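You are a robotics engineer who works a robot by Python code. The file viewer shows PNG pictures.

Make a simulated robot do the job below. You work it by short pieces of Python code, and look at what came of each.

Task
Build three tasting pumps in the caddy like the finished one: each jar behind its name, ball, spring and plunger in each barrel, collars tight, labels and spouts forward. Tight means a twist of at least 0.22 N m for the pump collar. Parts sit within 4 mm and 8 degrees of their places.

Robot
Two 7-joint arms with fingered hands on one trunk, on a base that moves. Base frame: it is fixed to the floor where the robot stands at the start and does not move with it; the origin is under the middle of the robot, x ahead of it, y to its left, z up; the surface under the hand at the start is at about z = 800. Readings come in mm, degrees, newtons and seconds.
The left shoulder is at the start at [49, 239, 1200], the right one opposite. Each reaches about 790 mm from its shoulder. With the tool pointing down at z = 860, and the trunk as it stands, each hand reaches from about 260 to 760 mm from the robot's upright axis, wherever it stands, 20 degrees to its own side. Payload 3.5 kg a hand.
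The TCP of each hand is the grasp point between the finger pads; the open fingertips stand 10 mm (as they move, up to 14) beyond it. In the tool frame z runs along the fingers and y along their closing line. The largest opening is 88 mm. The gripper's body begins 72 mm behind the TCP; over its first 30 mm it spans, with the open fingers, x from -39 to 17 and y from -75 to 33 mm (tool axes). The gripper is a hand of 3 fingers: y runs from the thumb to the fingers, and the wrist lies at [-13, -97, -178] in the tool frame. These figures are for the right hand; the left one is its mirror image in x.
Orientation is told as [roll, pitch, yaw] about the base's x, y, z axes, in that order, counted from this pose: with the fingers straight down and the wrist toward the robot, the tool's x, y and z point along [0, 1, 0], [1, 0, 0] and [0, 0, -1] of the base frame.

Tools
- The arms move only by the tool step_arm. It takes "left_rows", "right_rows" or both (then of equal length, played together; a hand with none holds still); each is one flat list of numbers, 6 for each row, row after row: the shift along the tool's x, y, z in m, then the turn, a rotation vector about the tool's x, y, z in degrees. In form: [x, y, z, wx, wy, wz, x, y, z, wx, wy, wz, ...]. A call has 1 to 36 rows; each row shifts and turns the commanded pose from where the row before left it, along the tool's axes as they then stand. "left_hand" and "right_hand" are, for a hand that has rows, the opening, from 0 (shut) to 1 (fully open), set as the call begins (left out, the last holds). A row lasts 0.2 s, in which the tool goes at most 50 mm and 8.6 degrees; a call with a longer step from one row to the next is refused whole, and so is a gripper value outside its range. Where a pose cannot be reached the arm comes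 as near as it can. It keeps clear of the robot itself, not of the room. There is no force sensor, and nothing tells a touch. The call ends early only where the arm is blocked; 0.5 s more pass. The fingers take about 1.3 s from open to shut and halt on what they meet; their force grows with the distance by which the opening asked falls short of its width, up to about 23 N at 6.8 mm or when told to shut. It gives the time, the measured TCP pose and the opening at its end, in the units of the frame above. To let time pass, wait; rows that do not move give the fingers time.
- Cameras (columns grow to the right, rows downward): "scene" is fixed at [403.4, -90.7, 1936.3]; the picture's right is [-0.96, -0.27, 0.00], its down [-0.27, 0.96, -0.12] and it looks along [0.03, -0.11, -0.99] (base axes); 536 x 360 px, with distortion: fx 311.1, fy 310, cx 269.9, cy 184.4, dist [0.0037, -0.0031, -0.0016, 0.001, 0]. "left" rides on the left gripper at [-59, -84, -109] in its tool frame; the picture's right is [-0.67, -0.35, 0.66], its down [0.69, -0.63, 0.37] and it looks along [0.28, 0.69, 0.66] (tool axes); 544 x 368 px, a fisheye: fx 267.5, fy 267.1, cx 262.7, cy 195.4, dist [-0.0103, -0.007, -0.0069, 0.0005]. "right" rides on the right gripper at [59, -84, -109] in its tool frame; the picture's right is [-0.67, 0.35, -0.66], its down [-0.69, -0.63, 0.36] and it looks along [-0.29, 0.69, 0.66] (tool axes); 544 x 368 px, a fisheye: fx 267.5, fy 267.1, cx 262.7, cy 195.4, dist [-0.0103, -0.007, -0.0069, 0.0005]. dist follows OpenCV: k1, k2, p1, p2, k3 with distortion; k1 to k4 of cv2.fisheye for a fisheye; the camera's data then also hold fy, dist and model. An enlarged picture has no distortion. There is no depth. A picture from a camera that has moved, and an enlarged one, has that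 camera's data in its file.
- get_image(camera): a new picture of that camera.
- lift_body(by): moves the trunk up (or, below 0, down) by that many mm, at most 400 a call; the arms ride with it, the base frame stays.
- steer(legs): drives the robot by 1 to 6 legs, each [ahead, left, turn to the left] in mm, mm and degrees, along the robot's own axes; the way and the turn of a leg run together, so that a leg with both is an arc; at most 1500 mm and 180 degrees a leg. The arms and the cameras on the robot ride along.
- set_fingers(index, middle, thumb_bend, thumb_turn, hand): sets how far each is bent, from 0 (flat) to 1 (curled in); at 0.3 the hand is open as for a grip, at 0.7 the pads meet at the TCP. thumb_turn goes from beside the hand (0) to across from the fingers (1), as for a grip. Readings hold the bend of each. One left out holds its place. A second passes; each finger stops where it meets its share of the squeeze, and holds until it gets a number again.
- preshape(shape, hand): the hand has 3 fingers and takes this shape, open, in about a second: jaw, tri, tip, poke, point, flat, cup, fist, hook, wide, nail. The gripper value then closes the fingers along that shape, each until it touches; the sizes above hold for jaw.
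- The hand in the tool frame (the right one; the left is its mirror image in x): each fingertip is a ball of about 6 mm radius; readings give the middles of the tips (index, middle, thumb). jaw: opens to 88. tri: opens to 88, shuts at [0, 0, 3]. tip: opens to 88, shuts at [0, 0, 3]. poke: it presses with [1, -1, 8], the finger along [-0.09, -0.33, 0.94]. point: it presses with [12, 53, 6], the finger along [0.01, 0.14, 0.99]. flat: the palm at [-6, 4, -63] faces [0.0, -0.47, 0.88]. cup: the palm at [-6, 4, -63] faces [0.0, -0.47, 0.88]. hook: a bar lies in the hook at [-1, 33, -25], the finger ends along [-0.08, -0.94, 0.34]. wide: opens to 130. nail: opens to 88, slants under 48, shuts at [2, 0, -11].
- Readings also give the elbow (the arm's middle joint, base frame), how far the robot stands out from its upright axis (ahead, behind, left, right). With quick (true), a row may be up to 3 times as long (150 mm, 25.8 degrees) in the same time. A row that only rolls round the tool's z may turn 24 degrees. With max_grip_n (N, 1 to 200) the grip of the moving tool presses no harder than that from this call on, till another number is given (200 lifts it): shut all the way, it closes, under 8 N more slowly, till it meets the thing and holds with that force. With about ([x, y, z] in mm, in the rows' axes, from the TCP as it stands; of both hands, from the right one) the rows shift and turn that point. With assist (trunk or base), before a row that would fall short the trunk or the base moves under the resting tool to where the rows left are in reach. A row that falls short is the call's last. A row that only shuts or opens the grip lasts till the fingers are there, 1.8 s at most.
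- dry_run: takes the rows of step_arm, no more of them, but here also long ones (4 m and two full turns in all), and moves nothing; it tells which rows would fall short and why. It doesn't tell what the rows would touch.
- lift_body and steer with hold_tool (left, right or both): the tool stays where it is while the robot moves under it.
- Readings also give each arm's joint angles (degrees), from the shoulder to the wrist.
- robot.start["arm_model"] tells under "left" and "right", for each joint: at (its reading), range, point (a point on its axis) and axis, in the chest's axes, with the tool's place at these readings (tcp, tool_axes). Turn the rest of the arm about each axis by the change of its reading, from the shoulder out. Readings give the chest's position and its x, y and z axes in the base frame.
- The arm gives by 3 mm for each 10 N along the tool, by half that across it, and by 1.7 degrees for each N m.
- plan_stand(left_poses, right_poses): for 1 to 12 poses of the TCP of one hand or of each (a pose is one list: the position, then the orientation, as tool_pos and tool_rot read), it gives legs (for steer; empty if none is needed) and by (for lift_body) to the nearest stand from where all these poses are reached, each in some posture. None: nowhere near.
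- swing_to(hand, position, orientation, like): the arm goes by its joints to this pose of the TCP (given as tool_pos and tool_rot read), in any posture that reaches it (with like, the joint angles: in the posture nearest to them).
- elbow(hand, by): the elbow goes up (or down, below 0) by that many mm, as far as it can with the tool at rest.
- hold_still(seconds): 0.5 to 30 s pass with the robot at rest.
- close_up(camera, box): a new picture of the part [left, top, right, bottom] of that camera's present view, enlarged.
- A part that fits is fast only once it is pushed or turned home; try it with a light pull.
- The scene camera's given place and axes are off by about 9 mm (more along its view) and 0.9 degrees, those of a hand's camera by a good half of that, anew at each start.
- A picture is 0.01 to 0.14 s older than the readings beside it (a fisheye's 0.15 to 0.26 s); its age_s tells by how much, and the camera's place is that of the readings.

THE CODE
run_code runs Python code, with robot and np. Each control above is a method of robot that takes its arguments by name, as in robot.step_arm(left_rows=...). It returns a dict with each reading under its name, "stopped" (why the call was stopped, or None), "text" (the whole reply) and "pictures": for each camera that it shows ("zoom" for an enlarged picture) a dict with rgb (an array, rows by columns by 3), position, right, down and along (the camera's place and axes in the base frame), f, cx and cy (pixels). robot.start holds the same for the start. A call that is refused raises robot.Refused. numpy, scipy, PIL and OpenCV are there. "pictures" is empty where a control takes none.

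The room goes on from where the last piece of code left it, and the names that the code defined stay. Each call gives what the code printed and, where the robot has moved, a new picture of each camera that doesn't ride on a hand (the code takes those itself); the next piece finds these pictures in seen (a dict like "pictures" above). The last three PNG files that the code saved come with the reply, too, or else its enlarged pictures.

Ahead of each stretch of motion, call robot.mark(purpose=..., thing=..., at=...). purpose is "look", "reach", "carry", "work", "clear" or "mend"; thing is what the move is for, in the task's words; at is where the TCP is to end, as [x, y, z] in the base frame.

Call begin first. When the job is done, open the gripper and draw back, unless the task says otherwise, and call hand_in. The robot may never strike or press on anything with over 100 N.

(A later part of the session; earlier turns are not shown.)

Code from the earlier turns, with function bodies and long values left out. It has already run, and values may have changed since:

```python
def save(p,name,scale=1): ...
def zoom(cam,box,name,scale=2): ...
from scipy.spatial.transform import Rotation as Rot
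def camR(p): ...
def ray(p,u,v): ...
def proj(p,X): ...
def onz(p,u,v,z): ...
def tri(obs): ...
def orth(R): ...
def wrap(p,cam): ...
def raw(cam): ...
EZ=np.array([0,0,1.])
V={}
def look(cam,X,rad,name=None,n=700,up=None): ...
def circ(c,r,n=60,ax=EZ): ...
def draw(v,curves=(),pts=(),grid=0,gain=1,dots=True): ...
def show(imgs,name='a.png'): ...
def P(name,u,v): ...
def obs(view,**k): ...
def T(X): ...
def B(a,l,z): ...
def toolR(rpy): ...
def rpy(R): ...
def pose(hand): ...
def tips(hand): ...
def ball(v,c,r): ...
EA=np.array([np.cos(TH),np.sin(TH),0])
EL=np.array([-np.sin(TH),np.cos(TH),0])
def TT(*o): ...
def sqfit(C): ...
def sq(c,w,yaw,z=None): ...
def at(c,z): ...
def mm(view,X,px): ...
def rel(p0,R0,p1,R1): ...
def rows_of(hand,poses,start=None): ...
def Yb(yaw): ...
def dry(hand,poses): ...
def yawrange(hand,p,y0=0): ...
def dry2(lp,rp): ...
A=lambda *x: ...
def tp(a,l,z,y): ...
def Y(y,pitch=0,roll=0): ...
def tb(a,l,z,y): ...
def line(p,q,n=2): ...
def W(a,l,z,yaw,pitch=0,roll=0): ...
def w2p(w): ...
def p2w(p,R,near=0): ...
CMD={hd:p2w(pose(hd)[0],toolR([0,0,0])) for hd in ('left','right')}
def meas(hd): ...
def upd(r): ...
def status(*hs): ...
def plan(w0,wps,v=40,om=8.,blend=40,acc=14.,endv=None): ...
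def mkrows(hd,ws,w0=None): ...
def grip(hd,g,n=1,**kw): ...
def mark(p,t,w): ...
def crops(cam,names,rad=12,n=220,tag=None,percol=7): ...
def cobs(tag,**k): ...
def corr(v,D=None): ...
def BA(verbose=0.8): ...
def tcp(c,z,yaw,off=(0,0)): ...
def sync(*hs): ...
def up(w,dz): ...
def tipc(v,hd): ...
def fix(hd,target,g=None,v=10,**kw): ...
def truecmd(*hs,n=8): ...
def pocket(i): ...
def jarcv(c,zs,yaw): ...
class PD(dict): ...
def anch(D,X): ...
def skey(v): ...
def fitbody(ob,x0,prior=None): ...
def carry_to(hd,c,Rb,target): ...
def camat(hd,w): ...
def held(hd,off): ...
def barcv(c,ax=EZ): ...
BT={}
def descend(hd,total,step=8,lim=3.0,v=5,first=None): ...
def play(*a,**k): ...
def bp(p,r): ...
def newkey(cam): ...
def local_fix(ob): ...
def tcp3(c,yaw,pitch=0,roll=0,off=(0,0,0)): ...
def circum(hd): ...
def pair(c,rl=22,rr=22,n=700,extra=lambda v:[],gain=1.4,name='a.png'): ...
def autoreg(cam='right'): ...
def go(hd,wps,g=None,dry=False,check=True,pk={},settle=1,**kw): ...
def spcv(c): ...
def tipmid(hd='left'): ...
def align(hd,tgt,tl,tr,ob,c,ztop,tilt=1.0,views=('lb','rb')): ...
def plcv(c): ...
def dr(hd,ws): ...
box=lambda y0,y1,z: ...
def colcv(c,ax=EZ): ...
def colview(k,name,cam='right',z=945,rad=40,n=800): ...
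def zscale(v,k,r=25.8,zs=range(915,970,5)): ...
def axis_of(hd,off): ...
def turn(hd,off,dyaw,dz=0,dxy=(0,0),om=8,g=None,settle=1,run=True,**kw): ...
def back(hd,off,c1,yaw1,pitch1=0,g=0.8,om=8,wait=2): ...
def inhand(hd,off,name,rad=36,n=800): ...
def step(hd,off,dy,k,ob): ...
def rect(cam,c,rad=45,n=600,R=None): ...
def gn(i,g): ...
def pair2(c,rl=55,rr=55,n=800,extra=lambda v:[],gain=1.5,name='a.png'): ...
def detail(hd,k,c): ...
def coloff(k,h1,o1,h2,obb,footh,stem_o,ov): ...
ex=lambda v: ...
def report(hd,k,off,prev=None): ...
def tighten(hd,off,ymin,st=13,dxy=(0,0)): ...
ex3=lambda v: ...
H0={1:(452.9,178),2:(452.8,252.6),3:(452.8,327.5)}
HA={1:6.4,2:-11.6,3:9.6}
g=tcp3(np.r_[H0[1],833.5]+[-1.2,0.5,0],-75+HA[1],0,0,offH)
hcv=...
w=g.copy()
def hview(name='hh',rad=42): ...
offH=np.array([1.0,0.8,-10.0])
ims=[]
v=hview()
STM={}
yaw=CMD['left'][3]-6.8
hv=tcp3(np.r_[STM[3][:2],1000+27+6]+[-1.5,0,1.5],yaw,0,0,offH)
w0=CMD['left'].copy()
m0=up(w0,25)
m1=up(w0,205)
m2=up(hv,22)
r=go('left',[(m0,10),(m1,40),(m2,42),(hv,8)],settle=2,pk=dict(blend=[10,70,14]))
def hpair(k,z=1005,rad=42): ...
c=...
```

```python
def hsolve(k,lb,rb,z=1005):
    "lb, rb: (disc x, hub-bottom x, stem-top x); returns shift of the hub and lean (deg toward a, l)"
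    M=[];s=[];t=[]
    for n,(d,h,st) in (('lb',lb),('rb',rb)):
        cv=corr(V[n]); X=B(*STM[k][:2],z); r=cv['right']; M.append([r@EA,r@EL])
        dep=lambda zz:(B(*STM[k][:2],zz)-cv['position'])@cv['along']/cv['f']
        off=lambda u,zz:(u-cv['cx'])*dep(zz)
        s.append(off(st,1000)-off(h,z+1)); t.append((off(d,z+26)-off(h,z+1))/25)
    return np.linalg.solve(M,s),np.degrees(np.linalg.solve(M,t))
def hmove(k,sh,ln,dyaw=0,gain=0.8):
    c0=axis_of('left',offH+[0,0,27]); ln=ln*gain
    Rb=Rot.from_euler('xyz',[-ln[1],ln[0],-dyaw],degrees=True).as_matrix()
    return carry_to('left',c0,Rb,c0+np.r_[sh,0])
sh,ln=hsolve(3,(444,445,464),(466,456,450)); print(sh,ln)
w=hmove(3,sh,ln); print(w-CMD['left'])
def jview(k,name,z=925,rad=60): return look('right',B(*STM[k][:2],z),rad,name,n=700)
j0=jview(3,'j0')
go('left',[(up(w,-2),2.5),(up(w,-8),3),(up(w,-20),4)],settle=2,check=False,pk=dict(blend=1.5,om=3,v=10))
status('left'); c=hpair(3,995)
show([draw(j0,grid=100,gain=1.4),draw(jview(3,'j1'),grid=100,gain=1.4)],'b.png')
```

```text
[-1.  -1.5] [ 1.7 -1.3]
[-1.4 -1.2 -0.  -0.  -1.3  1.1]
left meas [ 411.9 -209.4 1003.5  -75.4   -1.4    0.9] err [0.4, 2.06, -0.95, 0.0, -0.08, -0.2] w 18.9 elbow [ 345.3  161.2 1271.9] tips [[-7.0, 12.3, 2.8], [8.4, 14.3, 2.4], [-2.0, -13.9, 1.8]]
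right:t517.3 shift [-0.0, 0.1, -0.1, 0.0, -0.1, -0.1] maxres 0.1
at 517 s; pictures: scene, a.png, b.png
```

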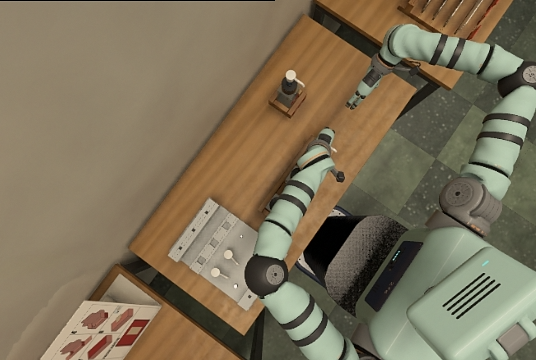

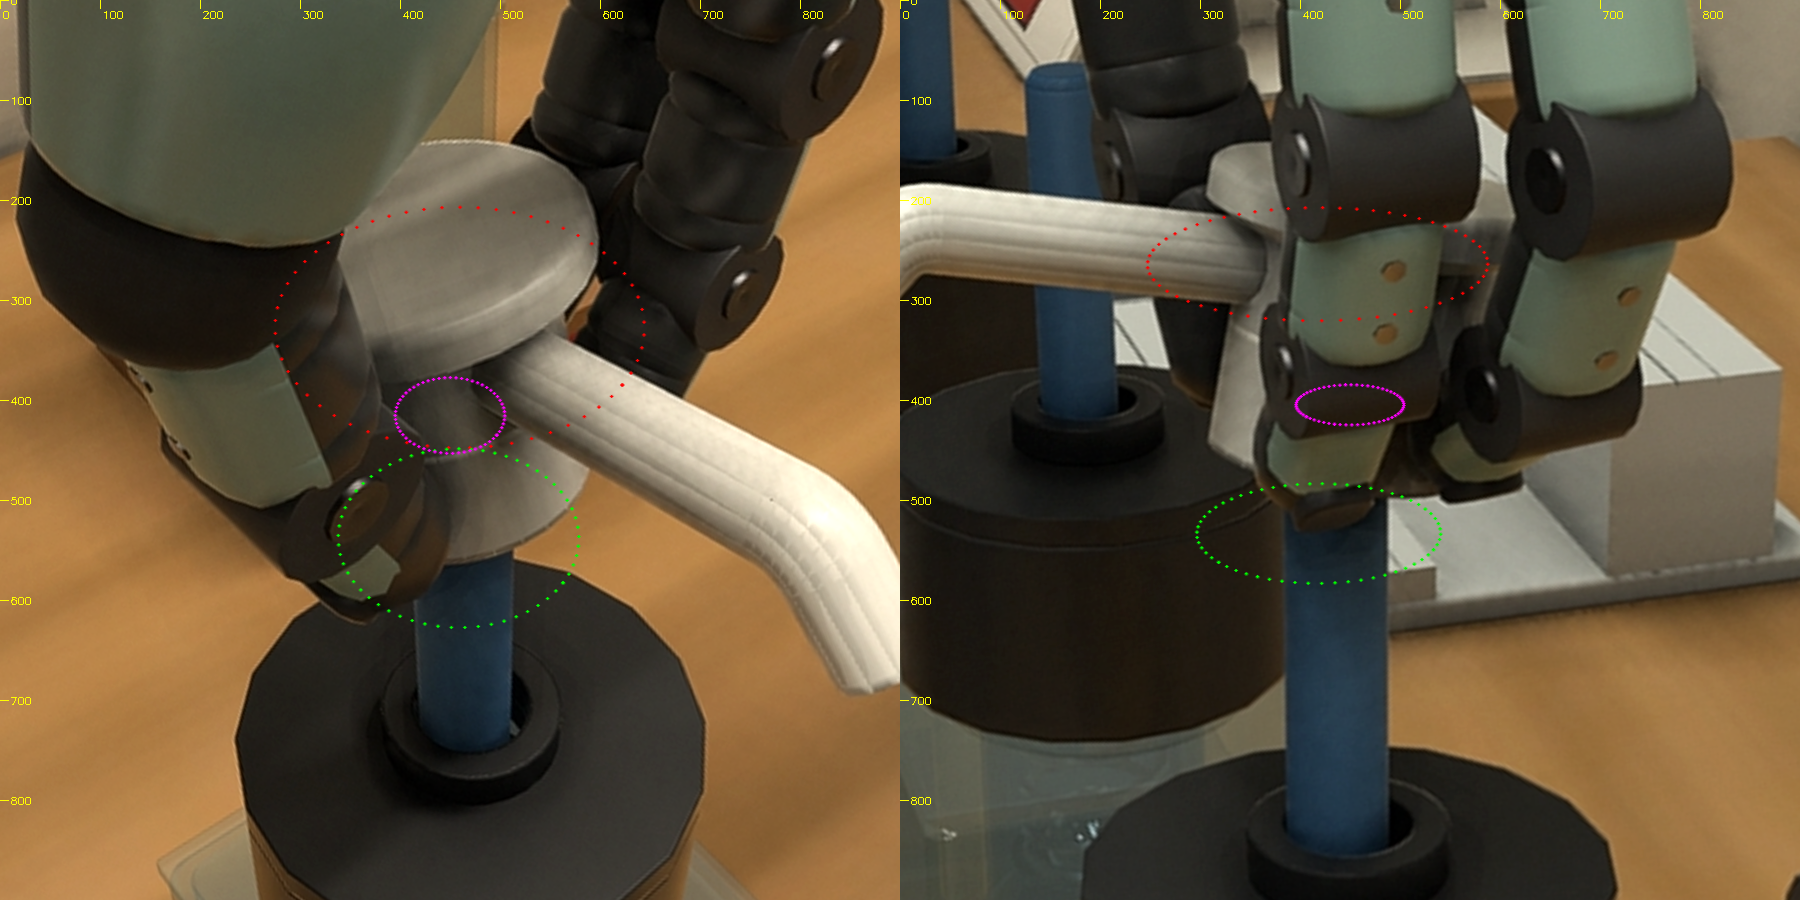

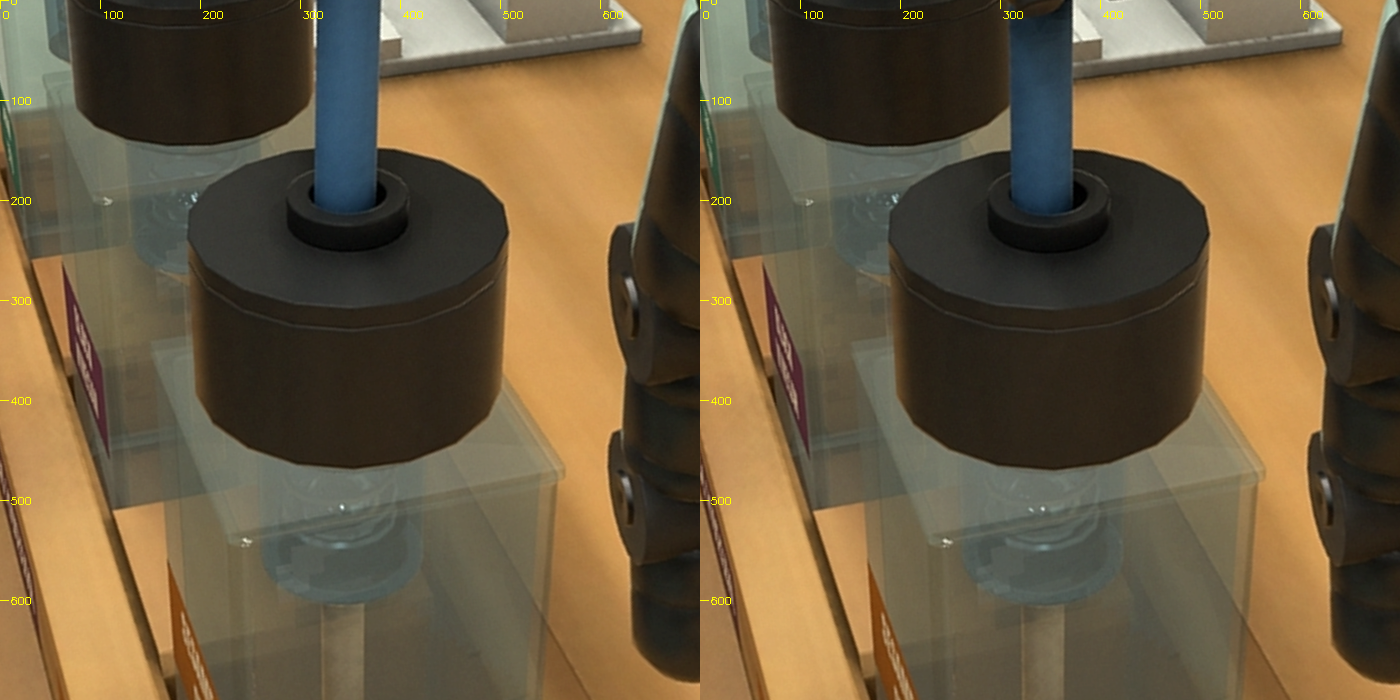

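```python
mark('mend','pump head',up(CMD['left'],28))
grip('left',0.5,n=2); status('left'); c=hpair(3,1000)
```

```text
left meas [ 410.8 -209.2 1003.5  -75.4   -1.4    0.9] err [-0.75, 2.28, -0.95, 0.0, -0.08, -0.2] w 42.5 elbow [ 345.3  161.2 1271.9] tips [[-8.1, 27.0, 2.9], [6.8, 27.4, 4.5], [-0.2, -27.8, 1.4]]
right:t519.0 shift [-0.1, 0.1, 0.1, 0.0, -0.1, -0.1] maxres 0.1
at 519 s; pictures: scene, a.png
```

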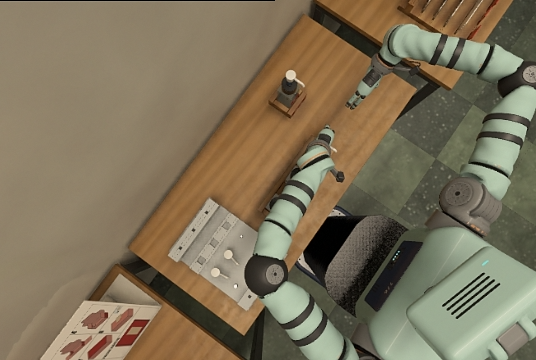

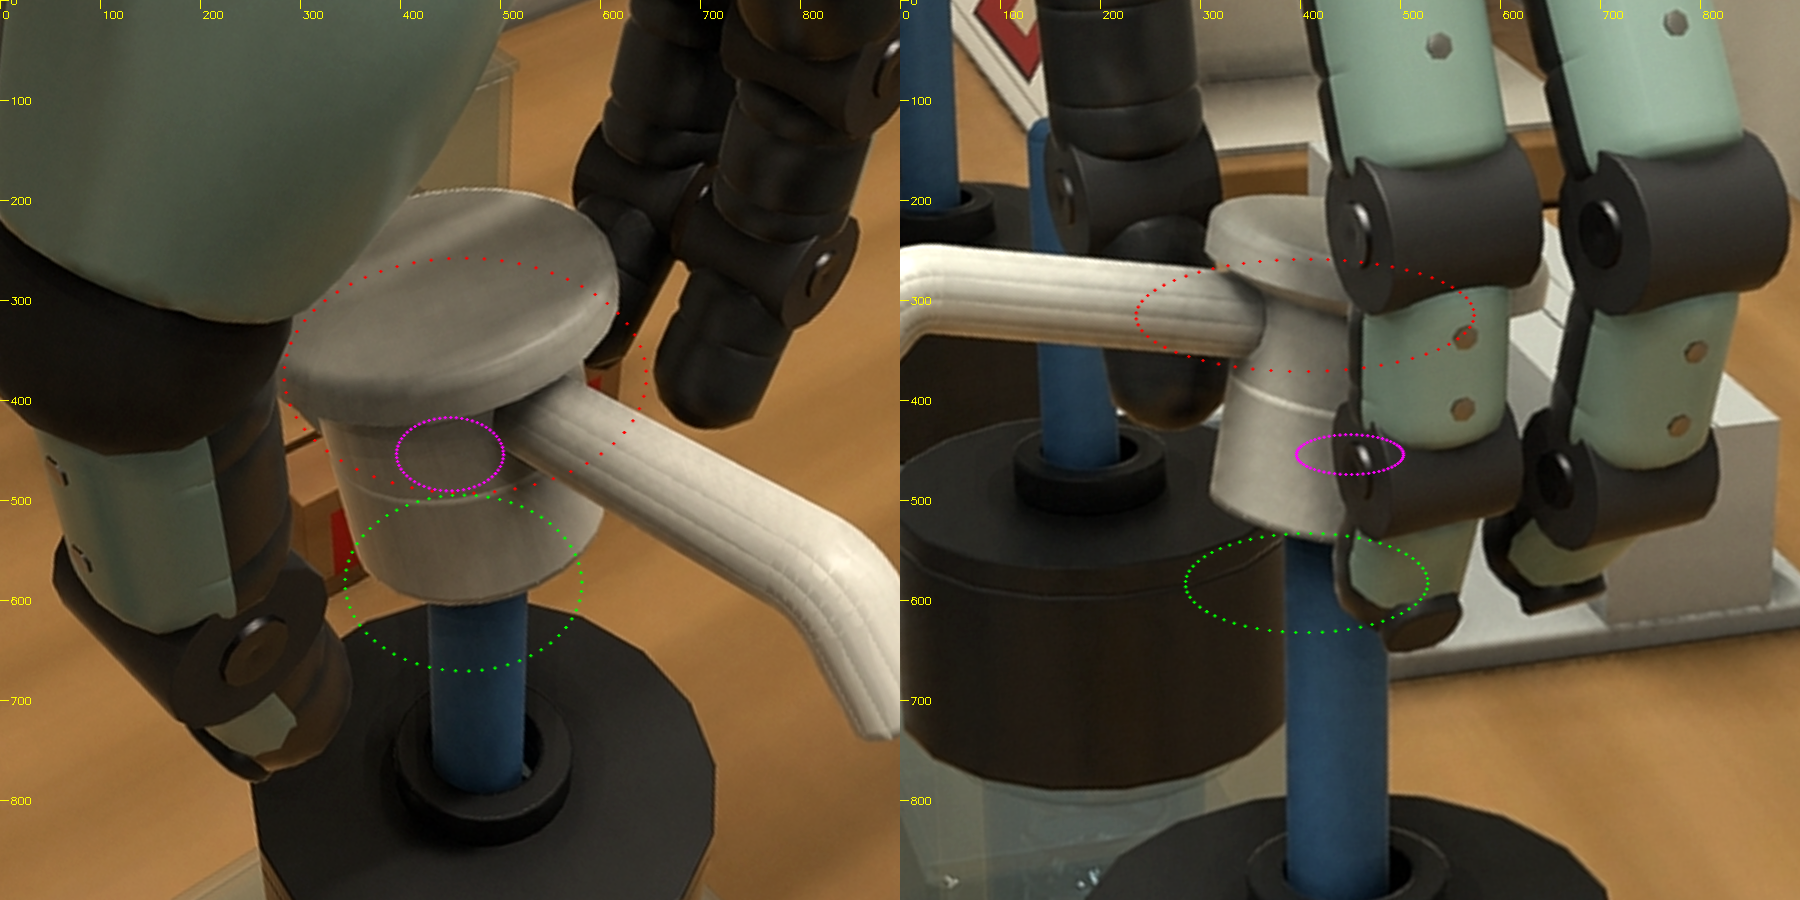

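```python
w=CMD['left'].copy(); w[4:]=0; w[2]+=34; w[0]+=0.5
go('left',[(w,12)],settle=0,check=False)
grip('left',0,n=2); status('left')
cc=B(414.5,-211.3,1015)
pair(cc,42,42,n=900,extra=lambda v:tipc(v,'left')+[circ(B(*STM[3]),5)],gain=1.15)
```

```text
left meas [ 414.5 -209.3 1036.5  -75.3   -0.3    0. ] err [2.43, 2.15, -1.95, 0.1, -0.3, 0.0] w 0.0 elbow [ 342.6  162.5 1282.6] tips [[-6.3, 1.4, 2.5], [7.6, 1.1, 3.3], [0.1, -3.7, 1.4]]
right:t522.6 shift [-0.3, -0.0, -0.3, 0.0, 0.0, -0.1] maxres 0.2
at 523 s; pictures: scene, a.png
```

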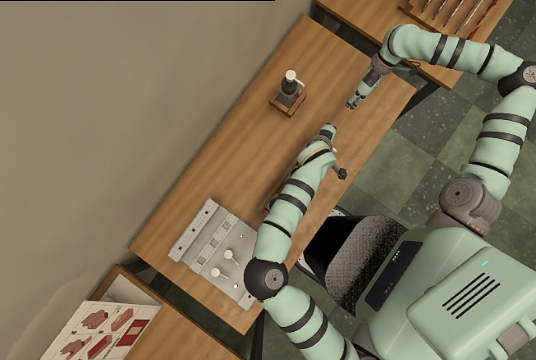

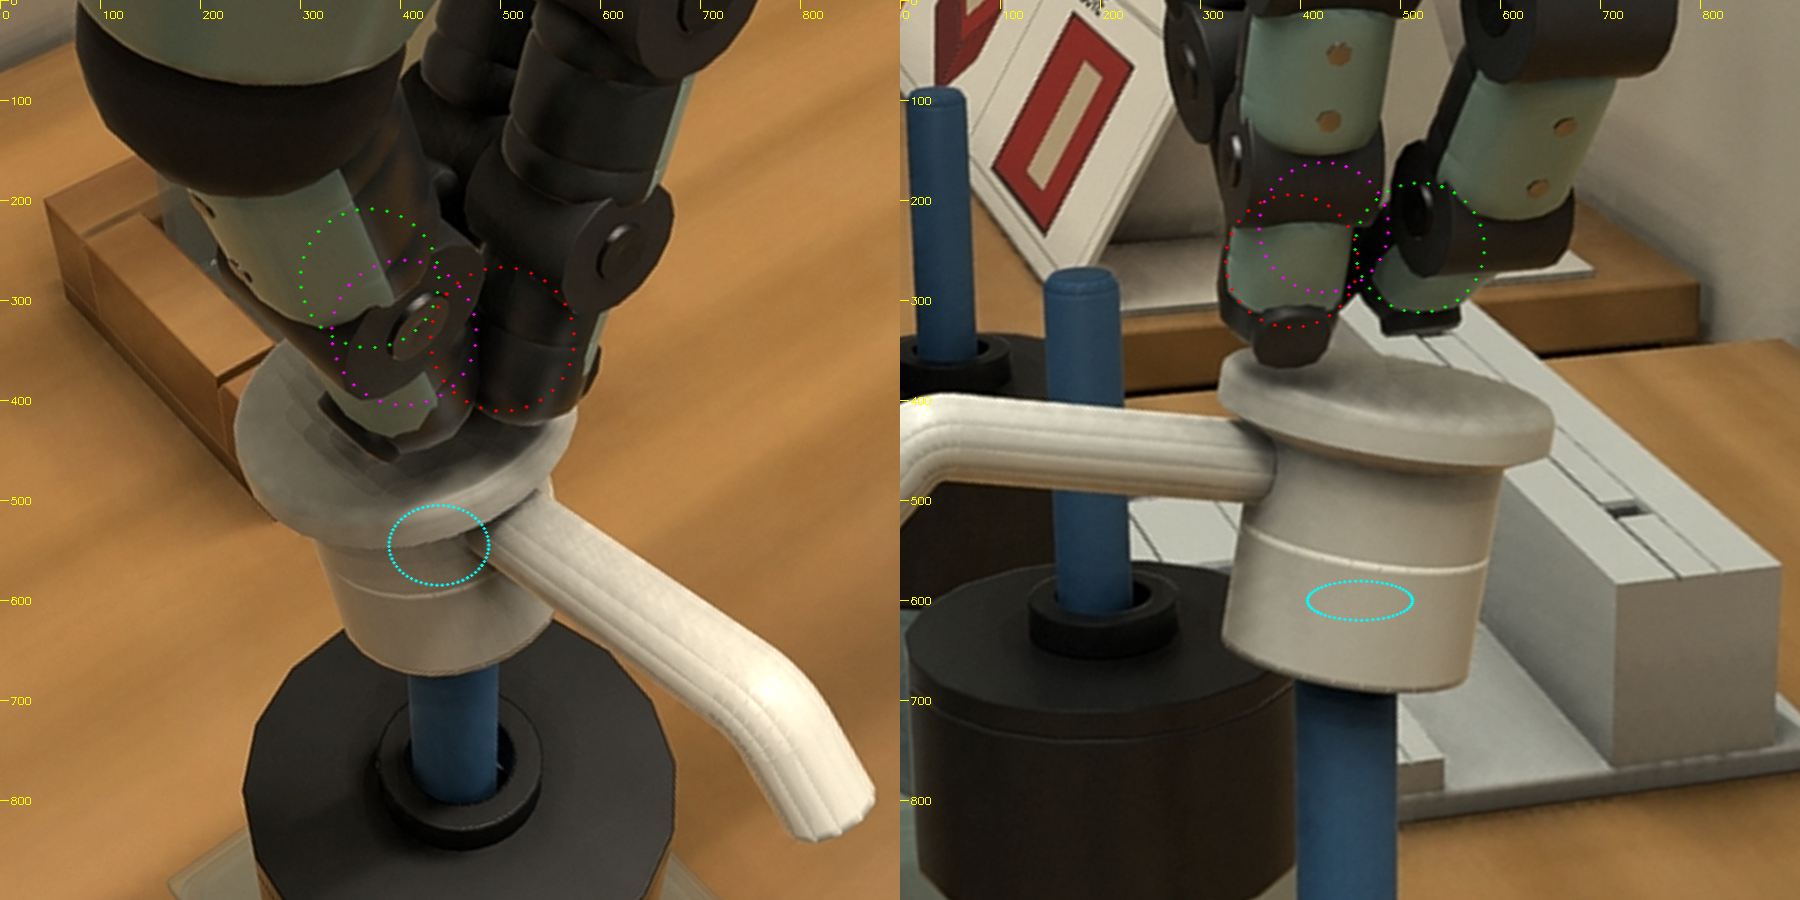

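```python
mark('work','pump head',up(CMD['left'],-16))
w=CMD['left'].copy(); w[0]-=1.0; w[2]-=13
go('left',[(w,3)],settle=2,check=False); status('left')
pair(cc-10*EZ,42,42,n=900,extra=lambda v:[circ(B(*STM[3]),5)],gain=1.15)
show([draw(j0,grid=100,gain=1.4),draw(jview(3,'j1'),grid=100,gain=1.4)],'b.png')
```

```text
left meas [ 411.8 -209.8 1028.9  -75.5   -0.5   -0.1] err [0.72, 1.68, 3.45, -0.1, -0.5, -0.1] w 0.0 elbow [ 344.5  164.1 1279.7] tips [[-5.8, 0.3, 3.3], [7.7, -1.1, 2.0], [-0.2, -0.4, 1.3]]
right:t524.2 shift [-0.1, -0.6, 0.6, 0.0, 0.0, -0.2] maxres 0.2
at 524 s; pictures: scene, a.png, b.png
```

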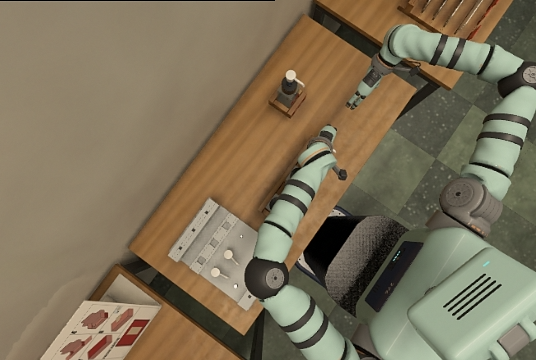

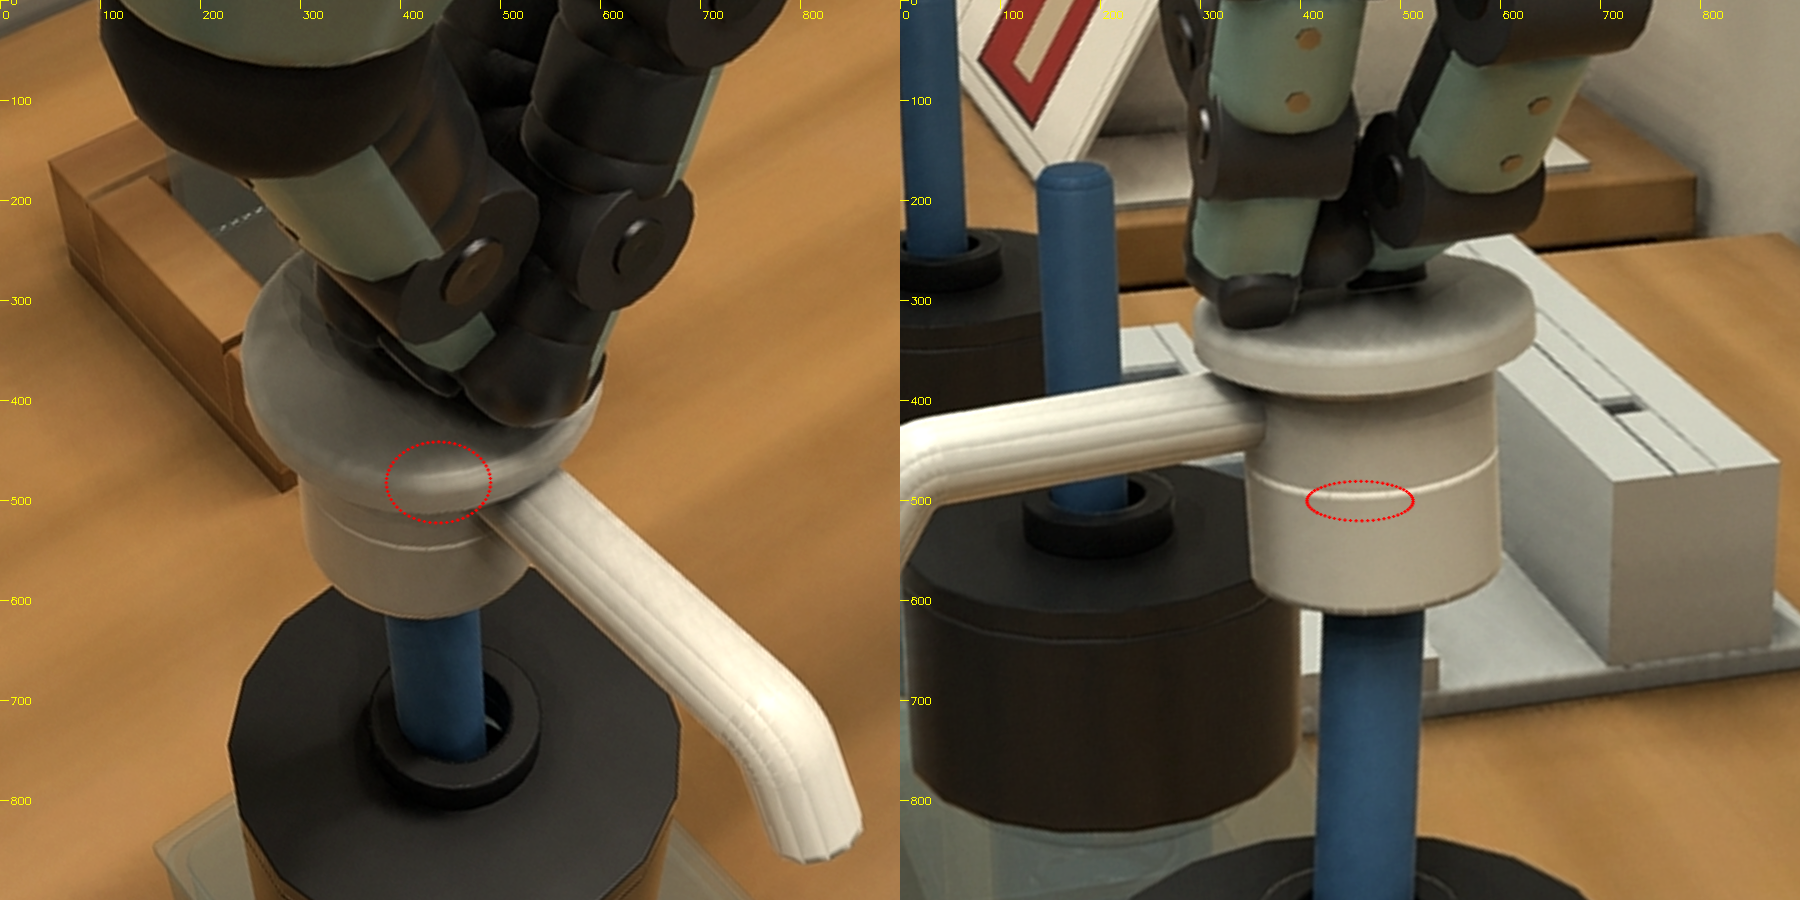

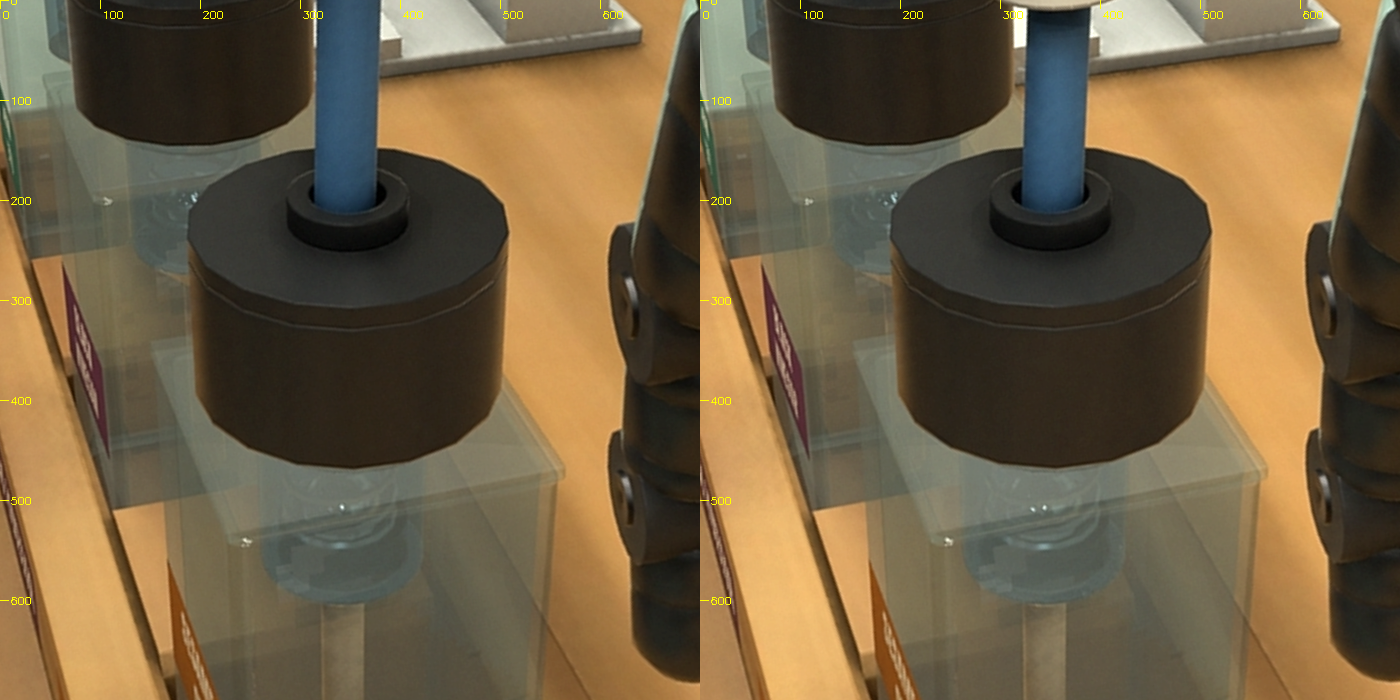

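```python
w0=CMD['left'].copy(); a=up(w0,7.5); b=a.copy(); b[:2]+=[3.0,0.8]; d=up(b,-7.5-5)
go('left',[(a,6),(b,4),(d,3.5)],settle=2,check=False,pk=dict(blend=1.5)); status('left')
pair(cc-10*EZ,42,42,n=900,extra=lambda v:[circ(B(*STM[3]),5)],gain=1.15)
show([draw(j0,grid=100,gain=1.4),draw(jview(3,'j1'),grid=100,gain=1.4)],'b.png')
```

```text
left meas [ 413.5 -209.1 1023.9  -75.4   -0.5   -0.2] err [-0.5, 1.54, 3.45, 0.0, -0.5, -0.2] w 0.0 elbow [ 344.5  160.6 1279.5] tips [[-5.8, -1.4, 1.6], [7.7, -1.1, 2.0], [-0.2, -0.4, 1.3]]
right:t525.9 shift [-0.2, -0.2, 0.5, 0.0, -0.0, -0.1] maxres 0.2
at 526 s; pictures: scene, a.png, b.png
```

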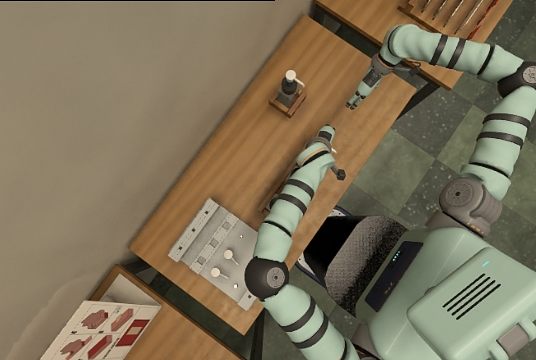

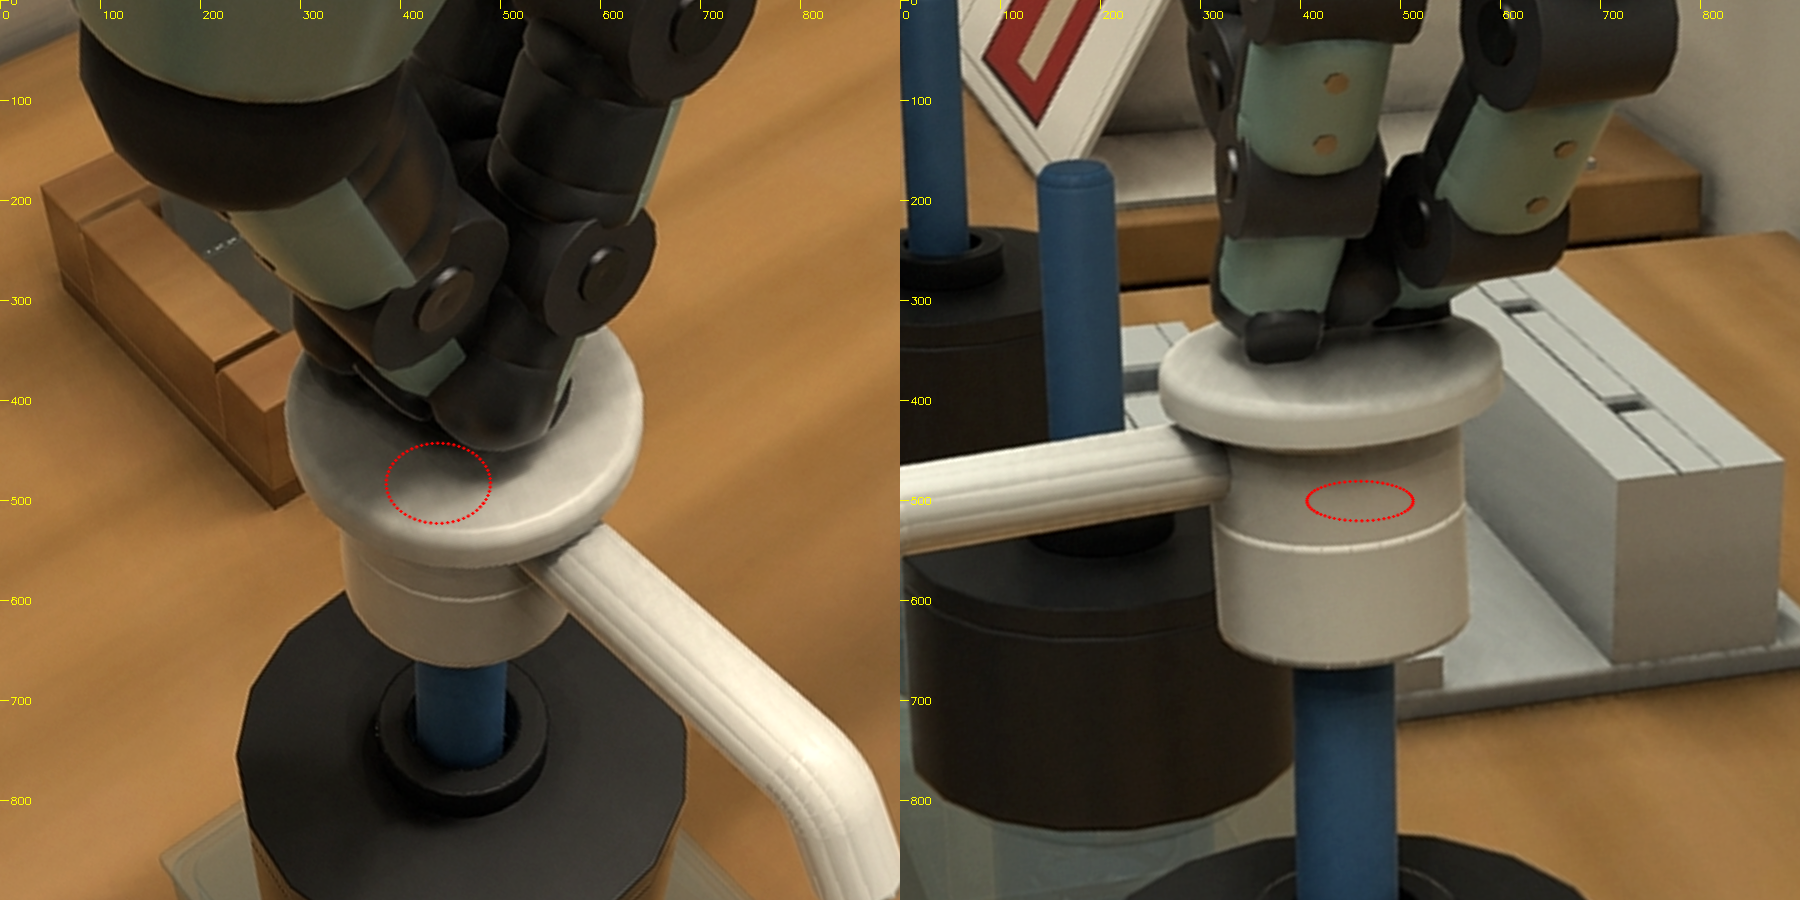

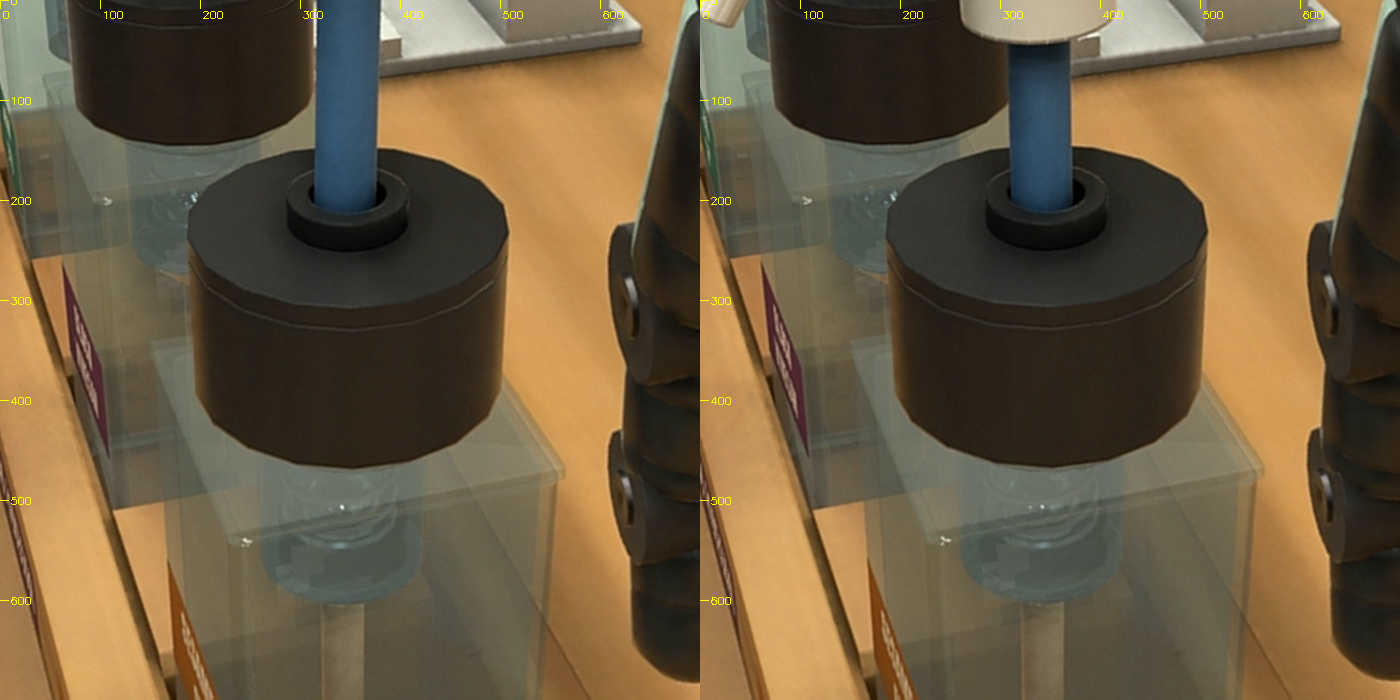

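```python
vprev=V['rb']
w=up(CMD['left'],-3); w[0]+=0.7
go('left',[(w,3)],settle=2,check=False); status('left')
autoreg(); v=look('right',cc-10*EZ,42,'rb',n=900); show([draw(vprev,grid=100),draw(v,grid=100)])
def spout(k,z=1005.5):
    c_=B(*STM[k][:2],z); return draw(look('scene',c_-20*EA,45,'sc',n=700),[np.array([c_,c_-45*EA]),np.array([c_,c_-45*EA+6.3*EL]),np.array([c_,c_-45*EA-6.3*EL])],grid=100)
show([spout(3)],'b.png')
```

```text
left meas [ 413.9 -209.5 1023.4  -75.4   -0.6   -0.1] err [-0.83, 1.14, 5.95, 0.0, -0.6, -0.1] w 0.0 elbow [ 344.6  161.1 1282. ] tips [[-5.8, -1.4, 1.6], [7.7, -1.1, 2.0], [-0.2, -0.4, 1.3]]
right:t526.9 shift [-0.3, -0.4, 0.4, 0.0, -0.0, -0.1] maxres 0.1
at 527 s; pictures: scene, a.png, b.png
```

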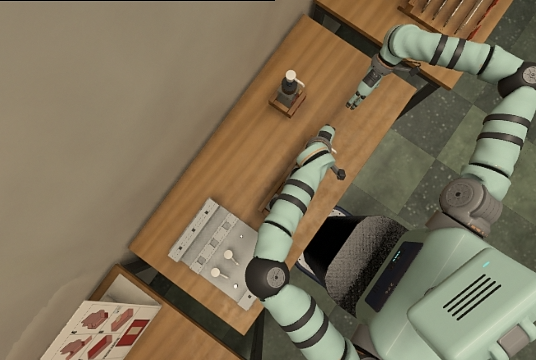

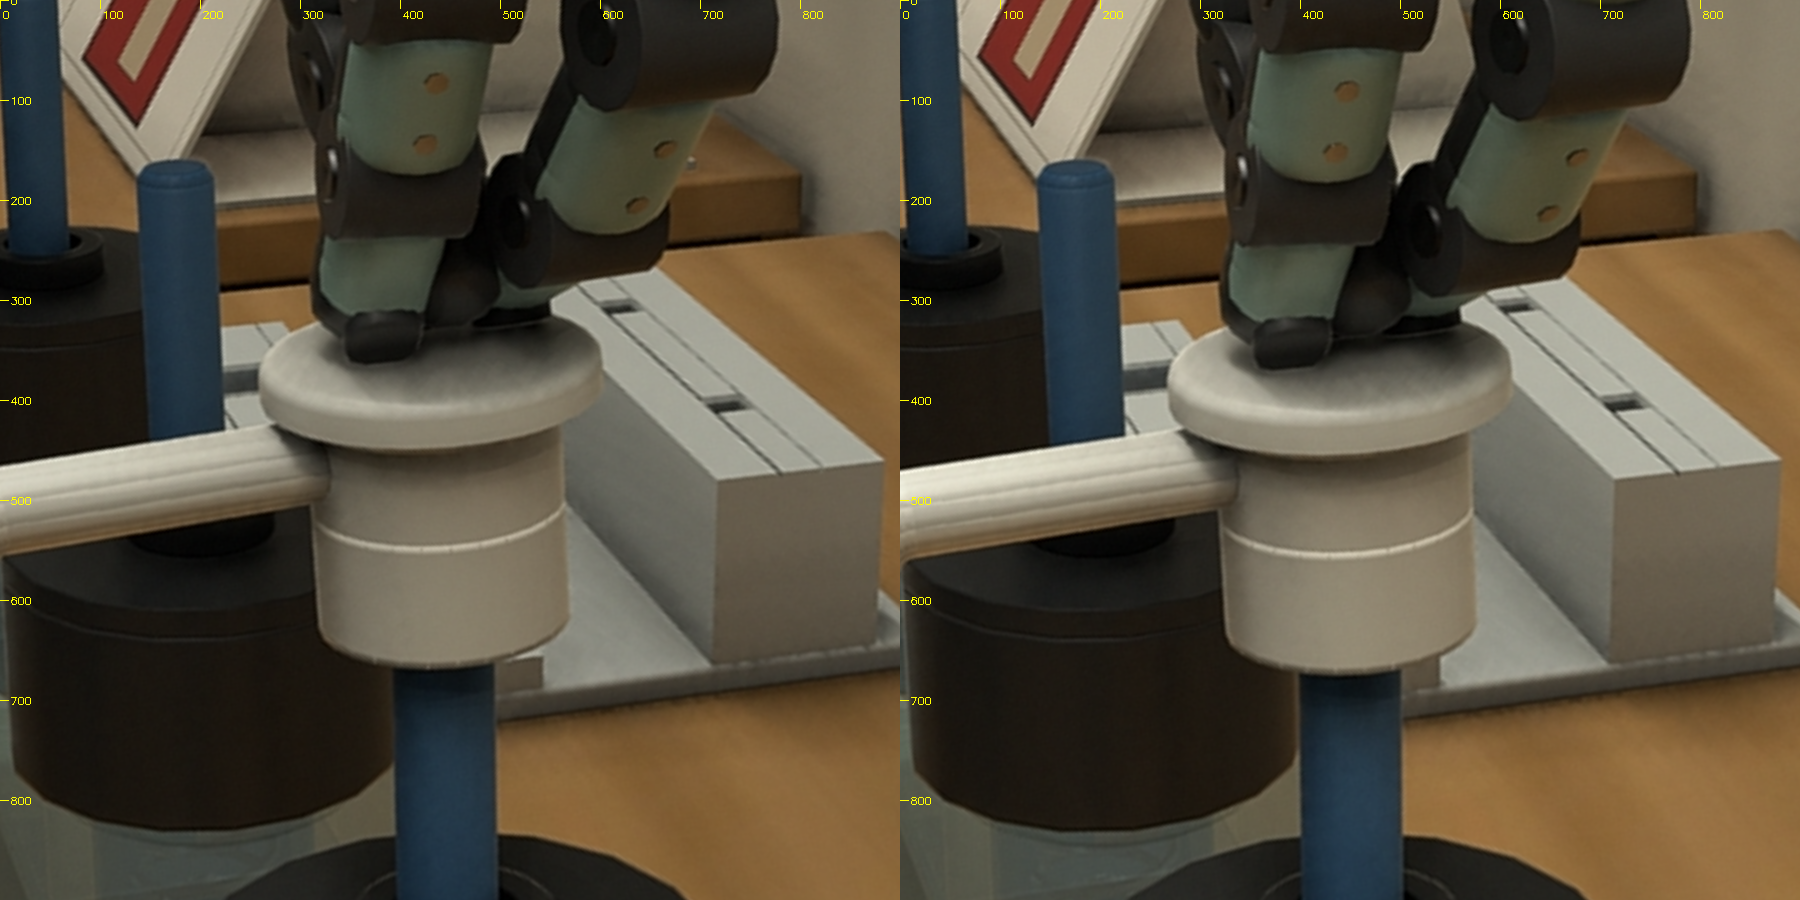

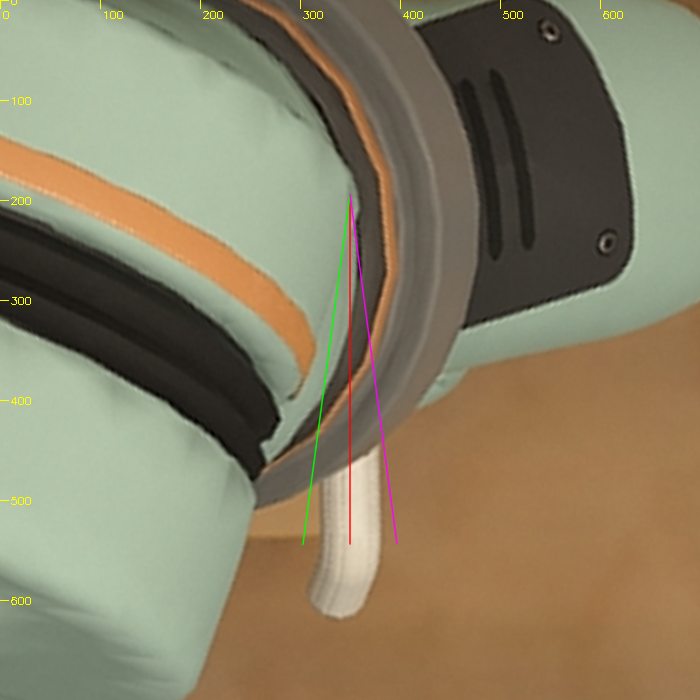

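```python
def pulltest(k,xy,ztop=1014.5,lift=13):
    w0=CMD['left'].copy(); a=w0.copy(); a[2]=ztop+18; a[:2]=(w0[:2]+np.array(xy))/2
    gq=a.copy(); gq[:2]=xy; gq[2]=ztop-8
    mark('reach','pump head',gq)
    go('left',[(a,8)],settle=0,check=False)
    ws=plan(a,[(gq,8)]); play(left=[a]*3+ws,lh=0.5)
    grip('left',20/88,n=3); status('left'); autoreg()
    v0=look('right',B(*STM[k][:2],965),70,'p0',n=800)
    mark('work','pump head',up(gq,lift))
    go('left',[(up(gq,lift),4)],settle=2,check=False); status('left')
    v1=look('right',B(*STM[k][:2],965),70,'p1',n=800)
    show([draw(v0,grid=100,gain=1.3),draw(v1,grid=100,gain=1.3)]); return gq
gq=pulltest(3,(411.5,-211.3))
```

```text
left meas [ 410.5 -211.8 1005.2  -75.3   -0.3   -0.1] err [-1.01, -0.54, -1.3, 0.1, -0.3, -0.1] w 20.5 elbow [ 343.2  158.7 1271.1] tips [[-7.4, 13.8, 3.7], [7.3, 16.1, 3.2], [-1.2, -14.6, 1.8]]
right:t532.6 shift [0.0, -0.3, 0.4, 0.0, -0.1, -0.1] maxres 0.1
left meas [ 411.6 -209.5 1016.9  -75.3   -0.3   -0.1] err [0.06, 1.77, -2.6, 0.1, -0.3, -0.1] w 18.7 elbow [ 344.7  159.6 1275.3] tips [[-7.4, 13.6, 4.5], [6.9, 17.4, 4.0], [0.1, -18.2, 2.4]]
at 534 s; pictures: scene, a.png
```

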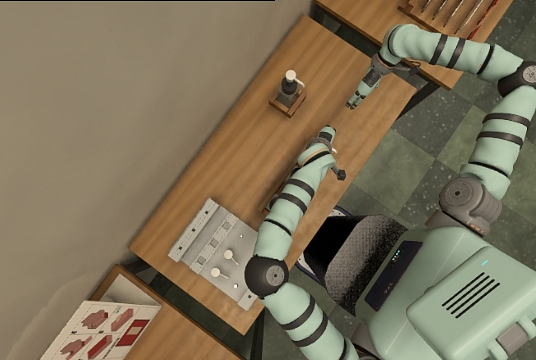

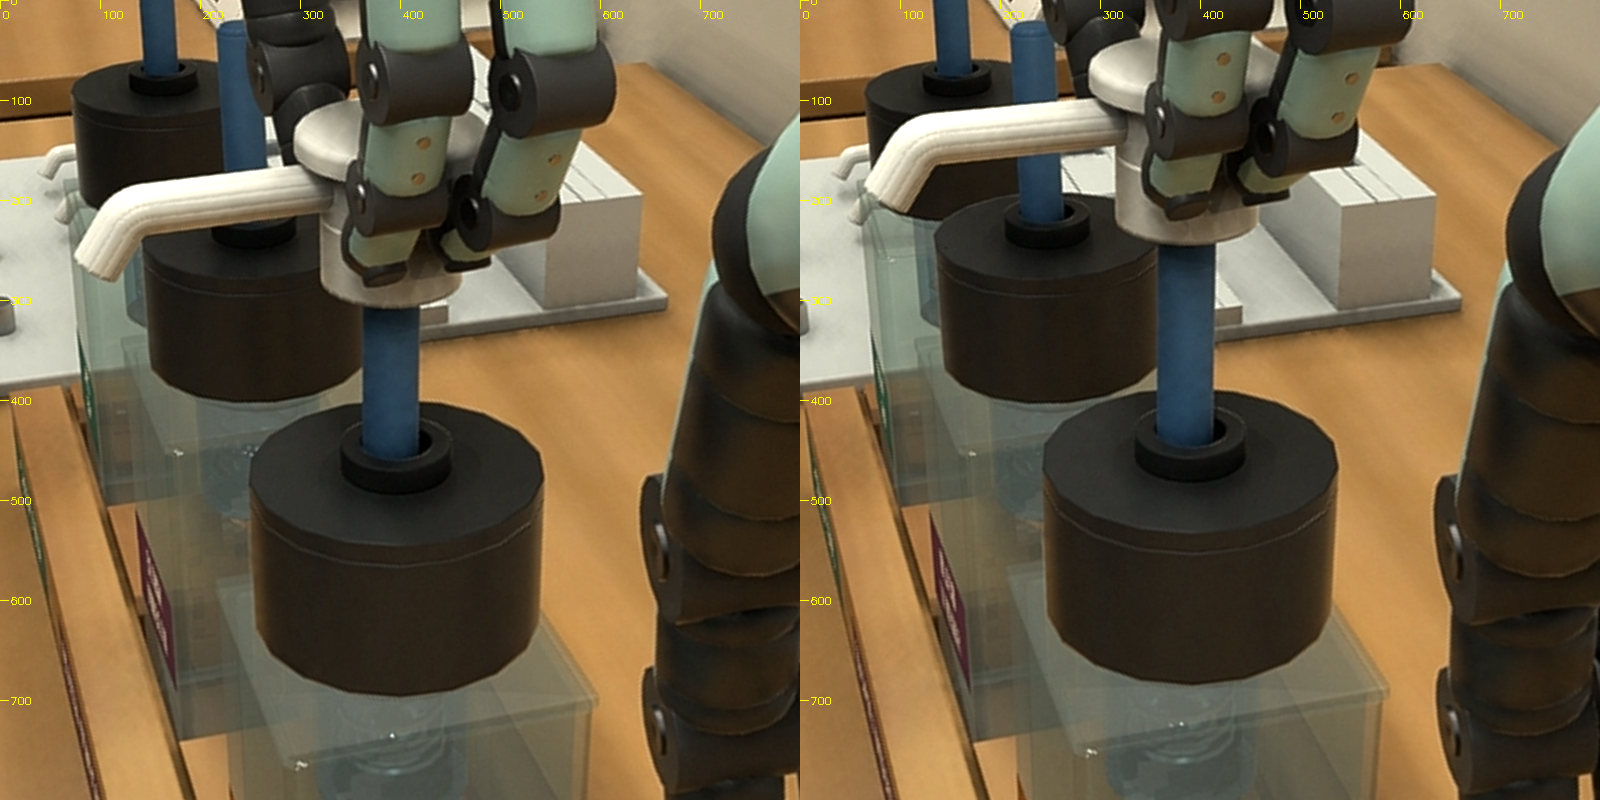

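```python
go('left',[(up(gq,-0.3),5)],settle=0,check=False)
mark('clear','pump head',up(gq,30)); 
offH=np.array([1.0,0,-8.0])
g=tcp3(np.r_[H0[2],833.5]+[-1.7,-0.5,0],-75+HA[2],0,0,offH); print(g)
w0=CMD['left'].copy(); p1=up(w0,38); p2=w0.copy(); p2[:3]=[445,110,1035]; p2[3]=-82
ws=plan(w0,[(p1,18),(p2,45),(up(g,70),35),(up(g,25),12)],blend=[12,70,30]); ws+=[ws[-1]]*2
if play(left=ws,dry=True):
    grip('left',0.5,n=2)
    mark('reach','pump head',g); play(left=ws); status('left')
    c=B(*H0[2],833.5); autoreg(); newkey('left')
    v=look('left',c+3*EZ,45,'lb',n=800)
    show([draw(v,hcv(c)+tipc(v,'left'),grid=100,gain=1.1),draw(look('right',B(*STM[3][:2],985),60,n=800),grid=100,gain=1.2)])
    show([spout(3)],'b.png')
```

```text
[450.1 252.  825.5 -86.6   0.    0. ]
dry 21 rows (every 1): every row is in reach
left meas [449.3 254.4 848.6 -86.3   0.   -0.1] err [-0.85, 2.32, -1.9, 0.3, 0.0, -0.1] w 42.3 elbow [ 232.7  478.6 1162.1] tips [[-7.8, 27.1, 4.4], [6.1, 28.3, 4.0], [-0.5, -29.1, 3.0]]
right:t542.1 shift [0.5, 0.7, -0.1, -0.0, 0.0, -0.1] maxres 0.1
at 542 s; pictures: scene, a.png, b.png
```

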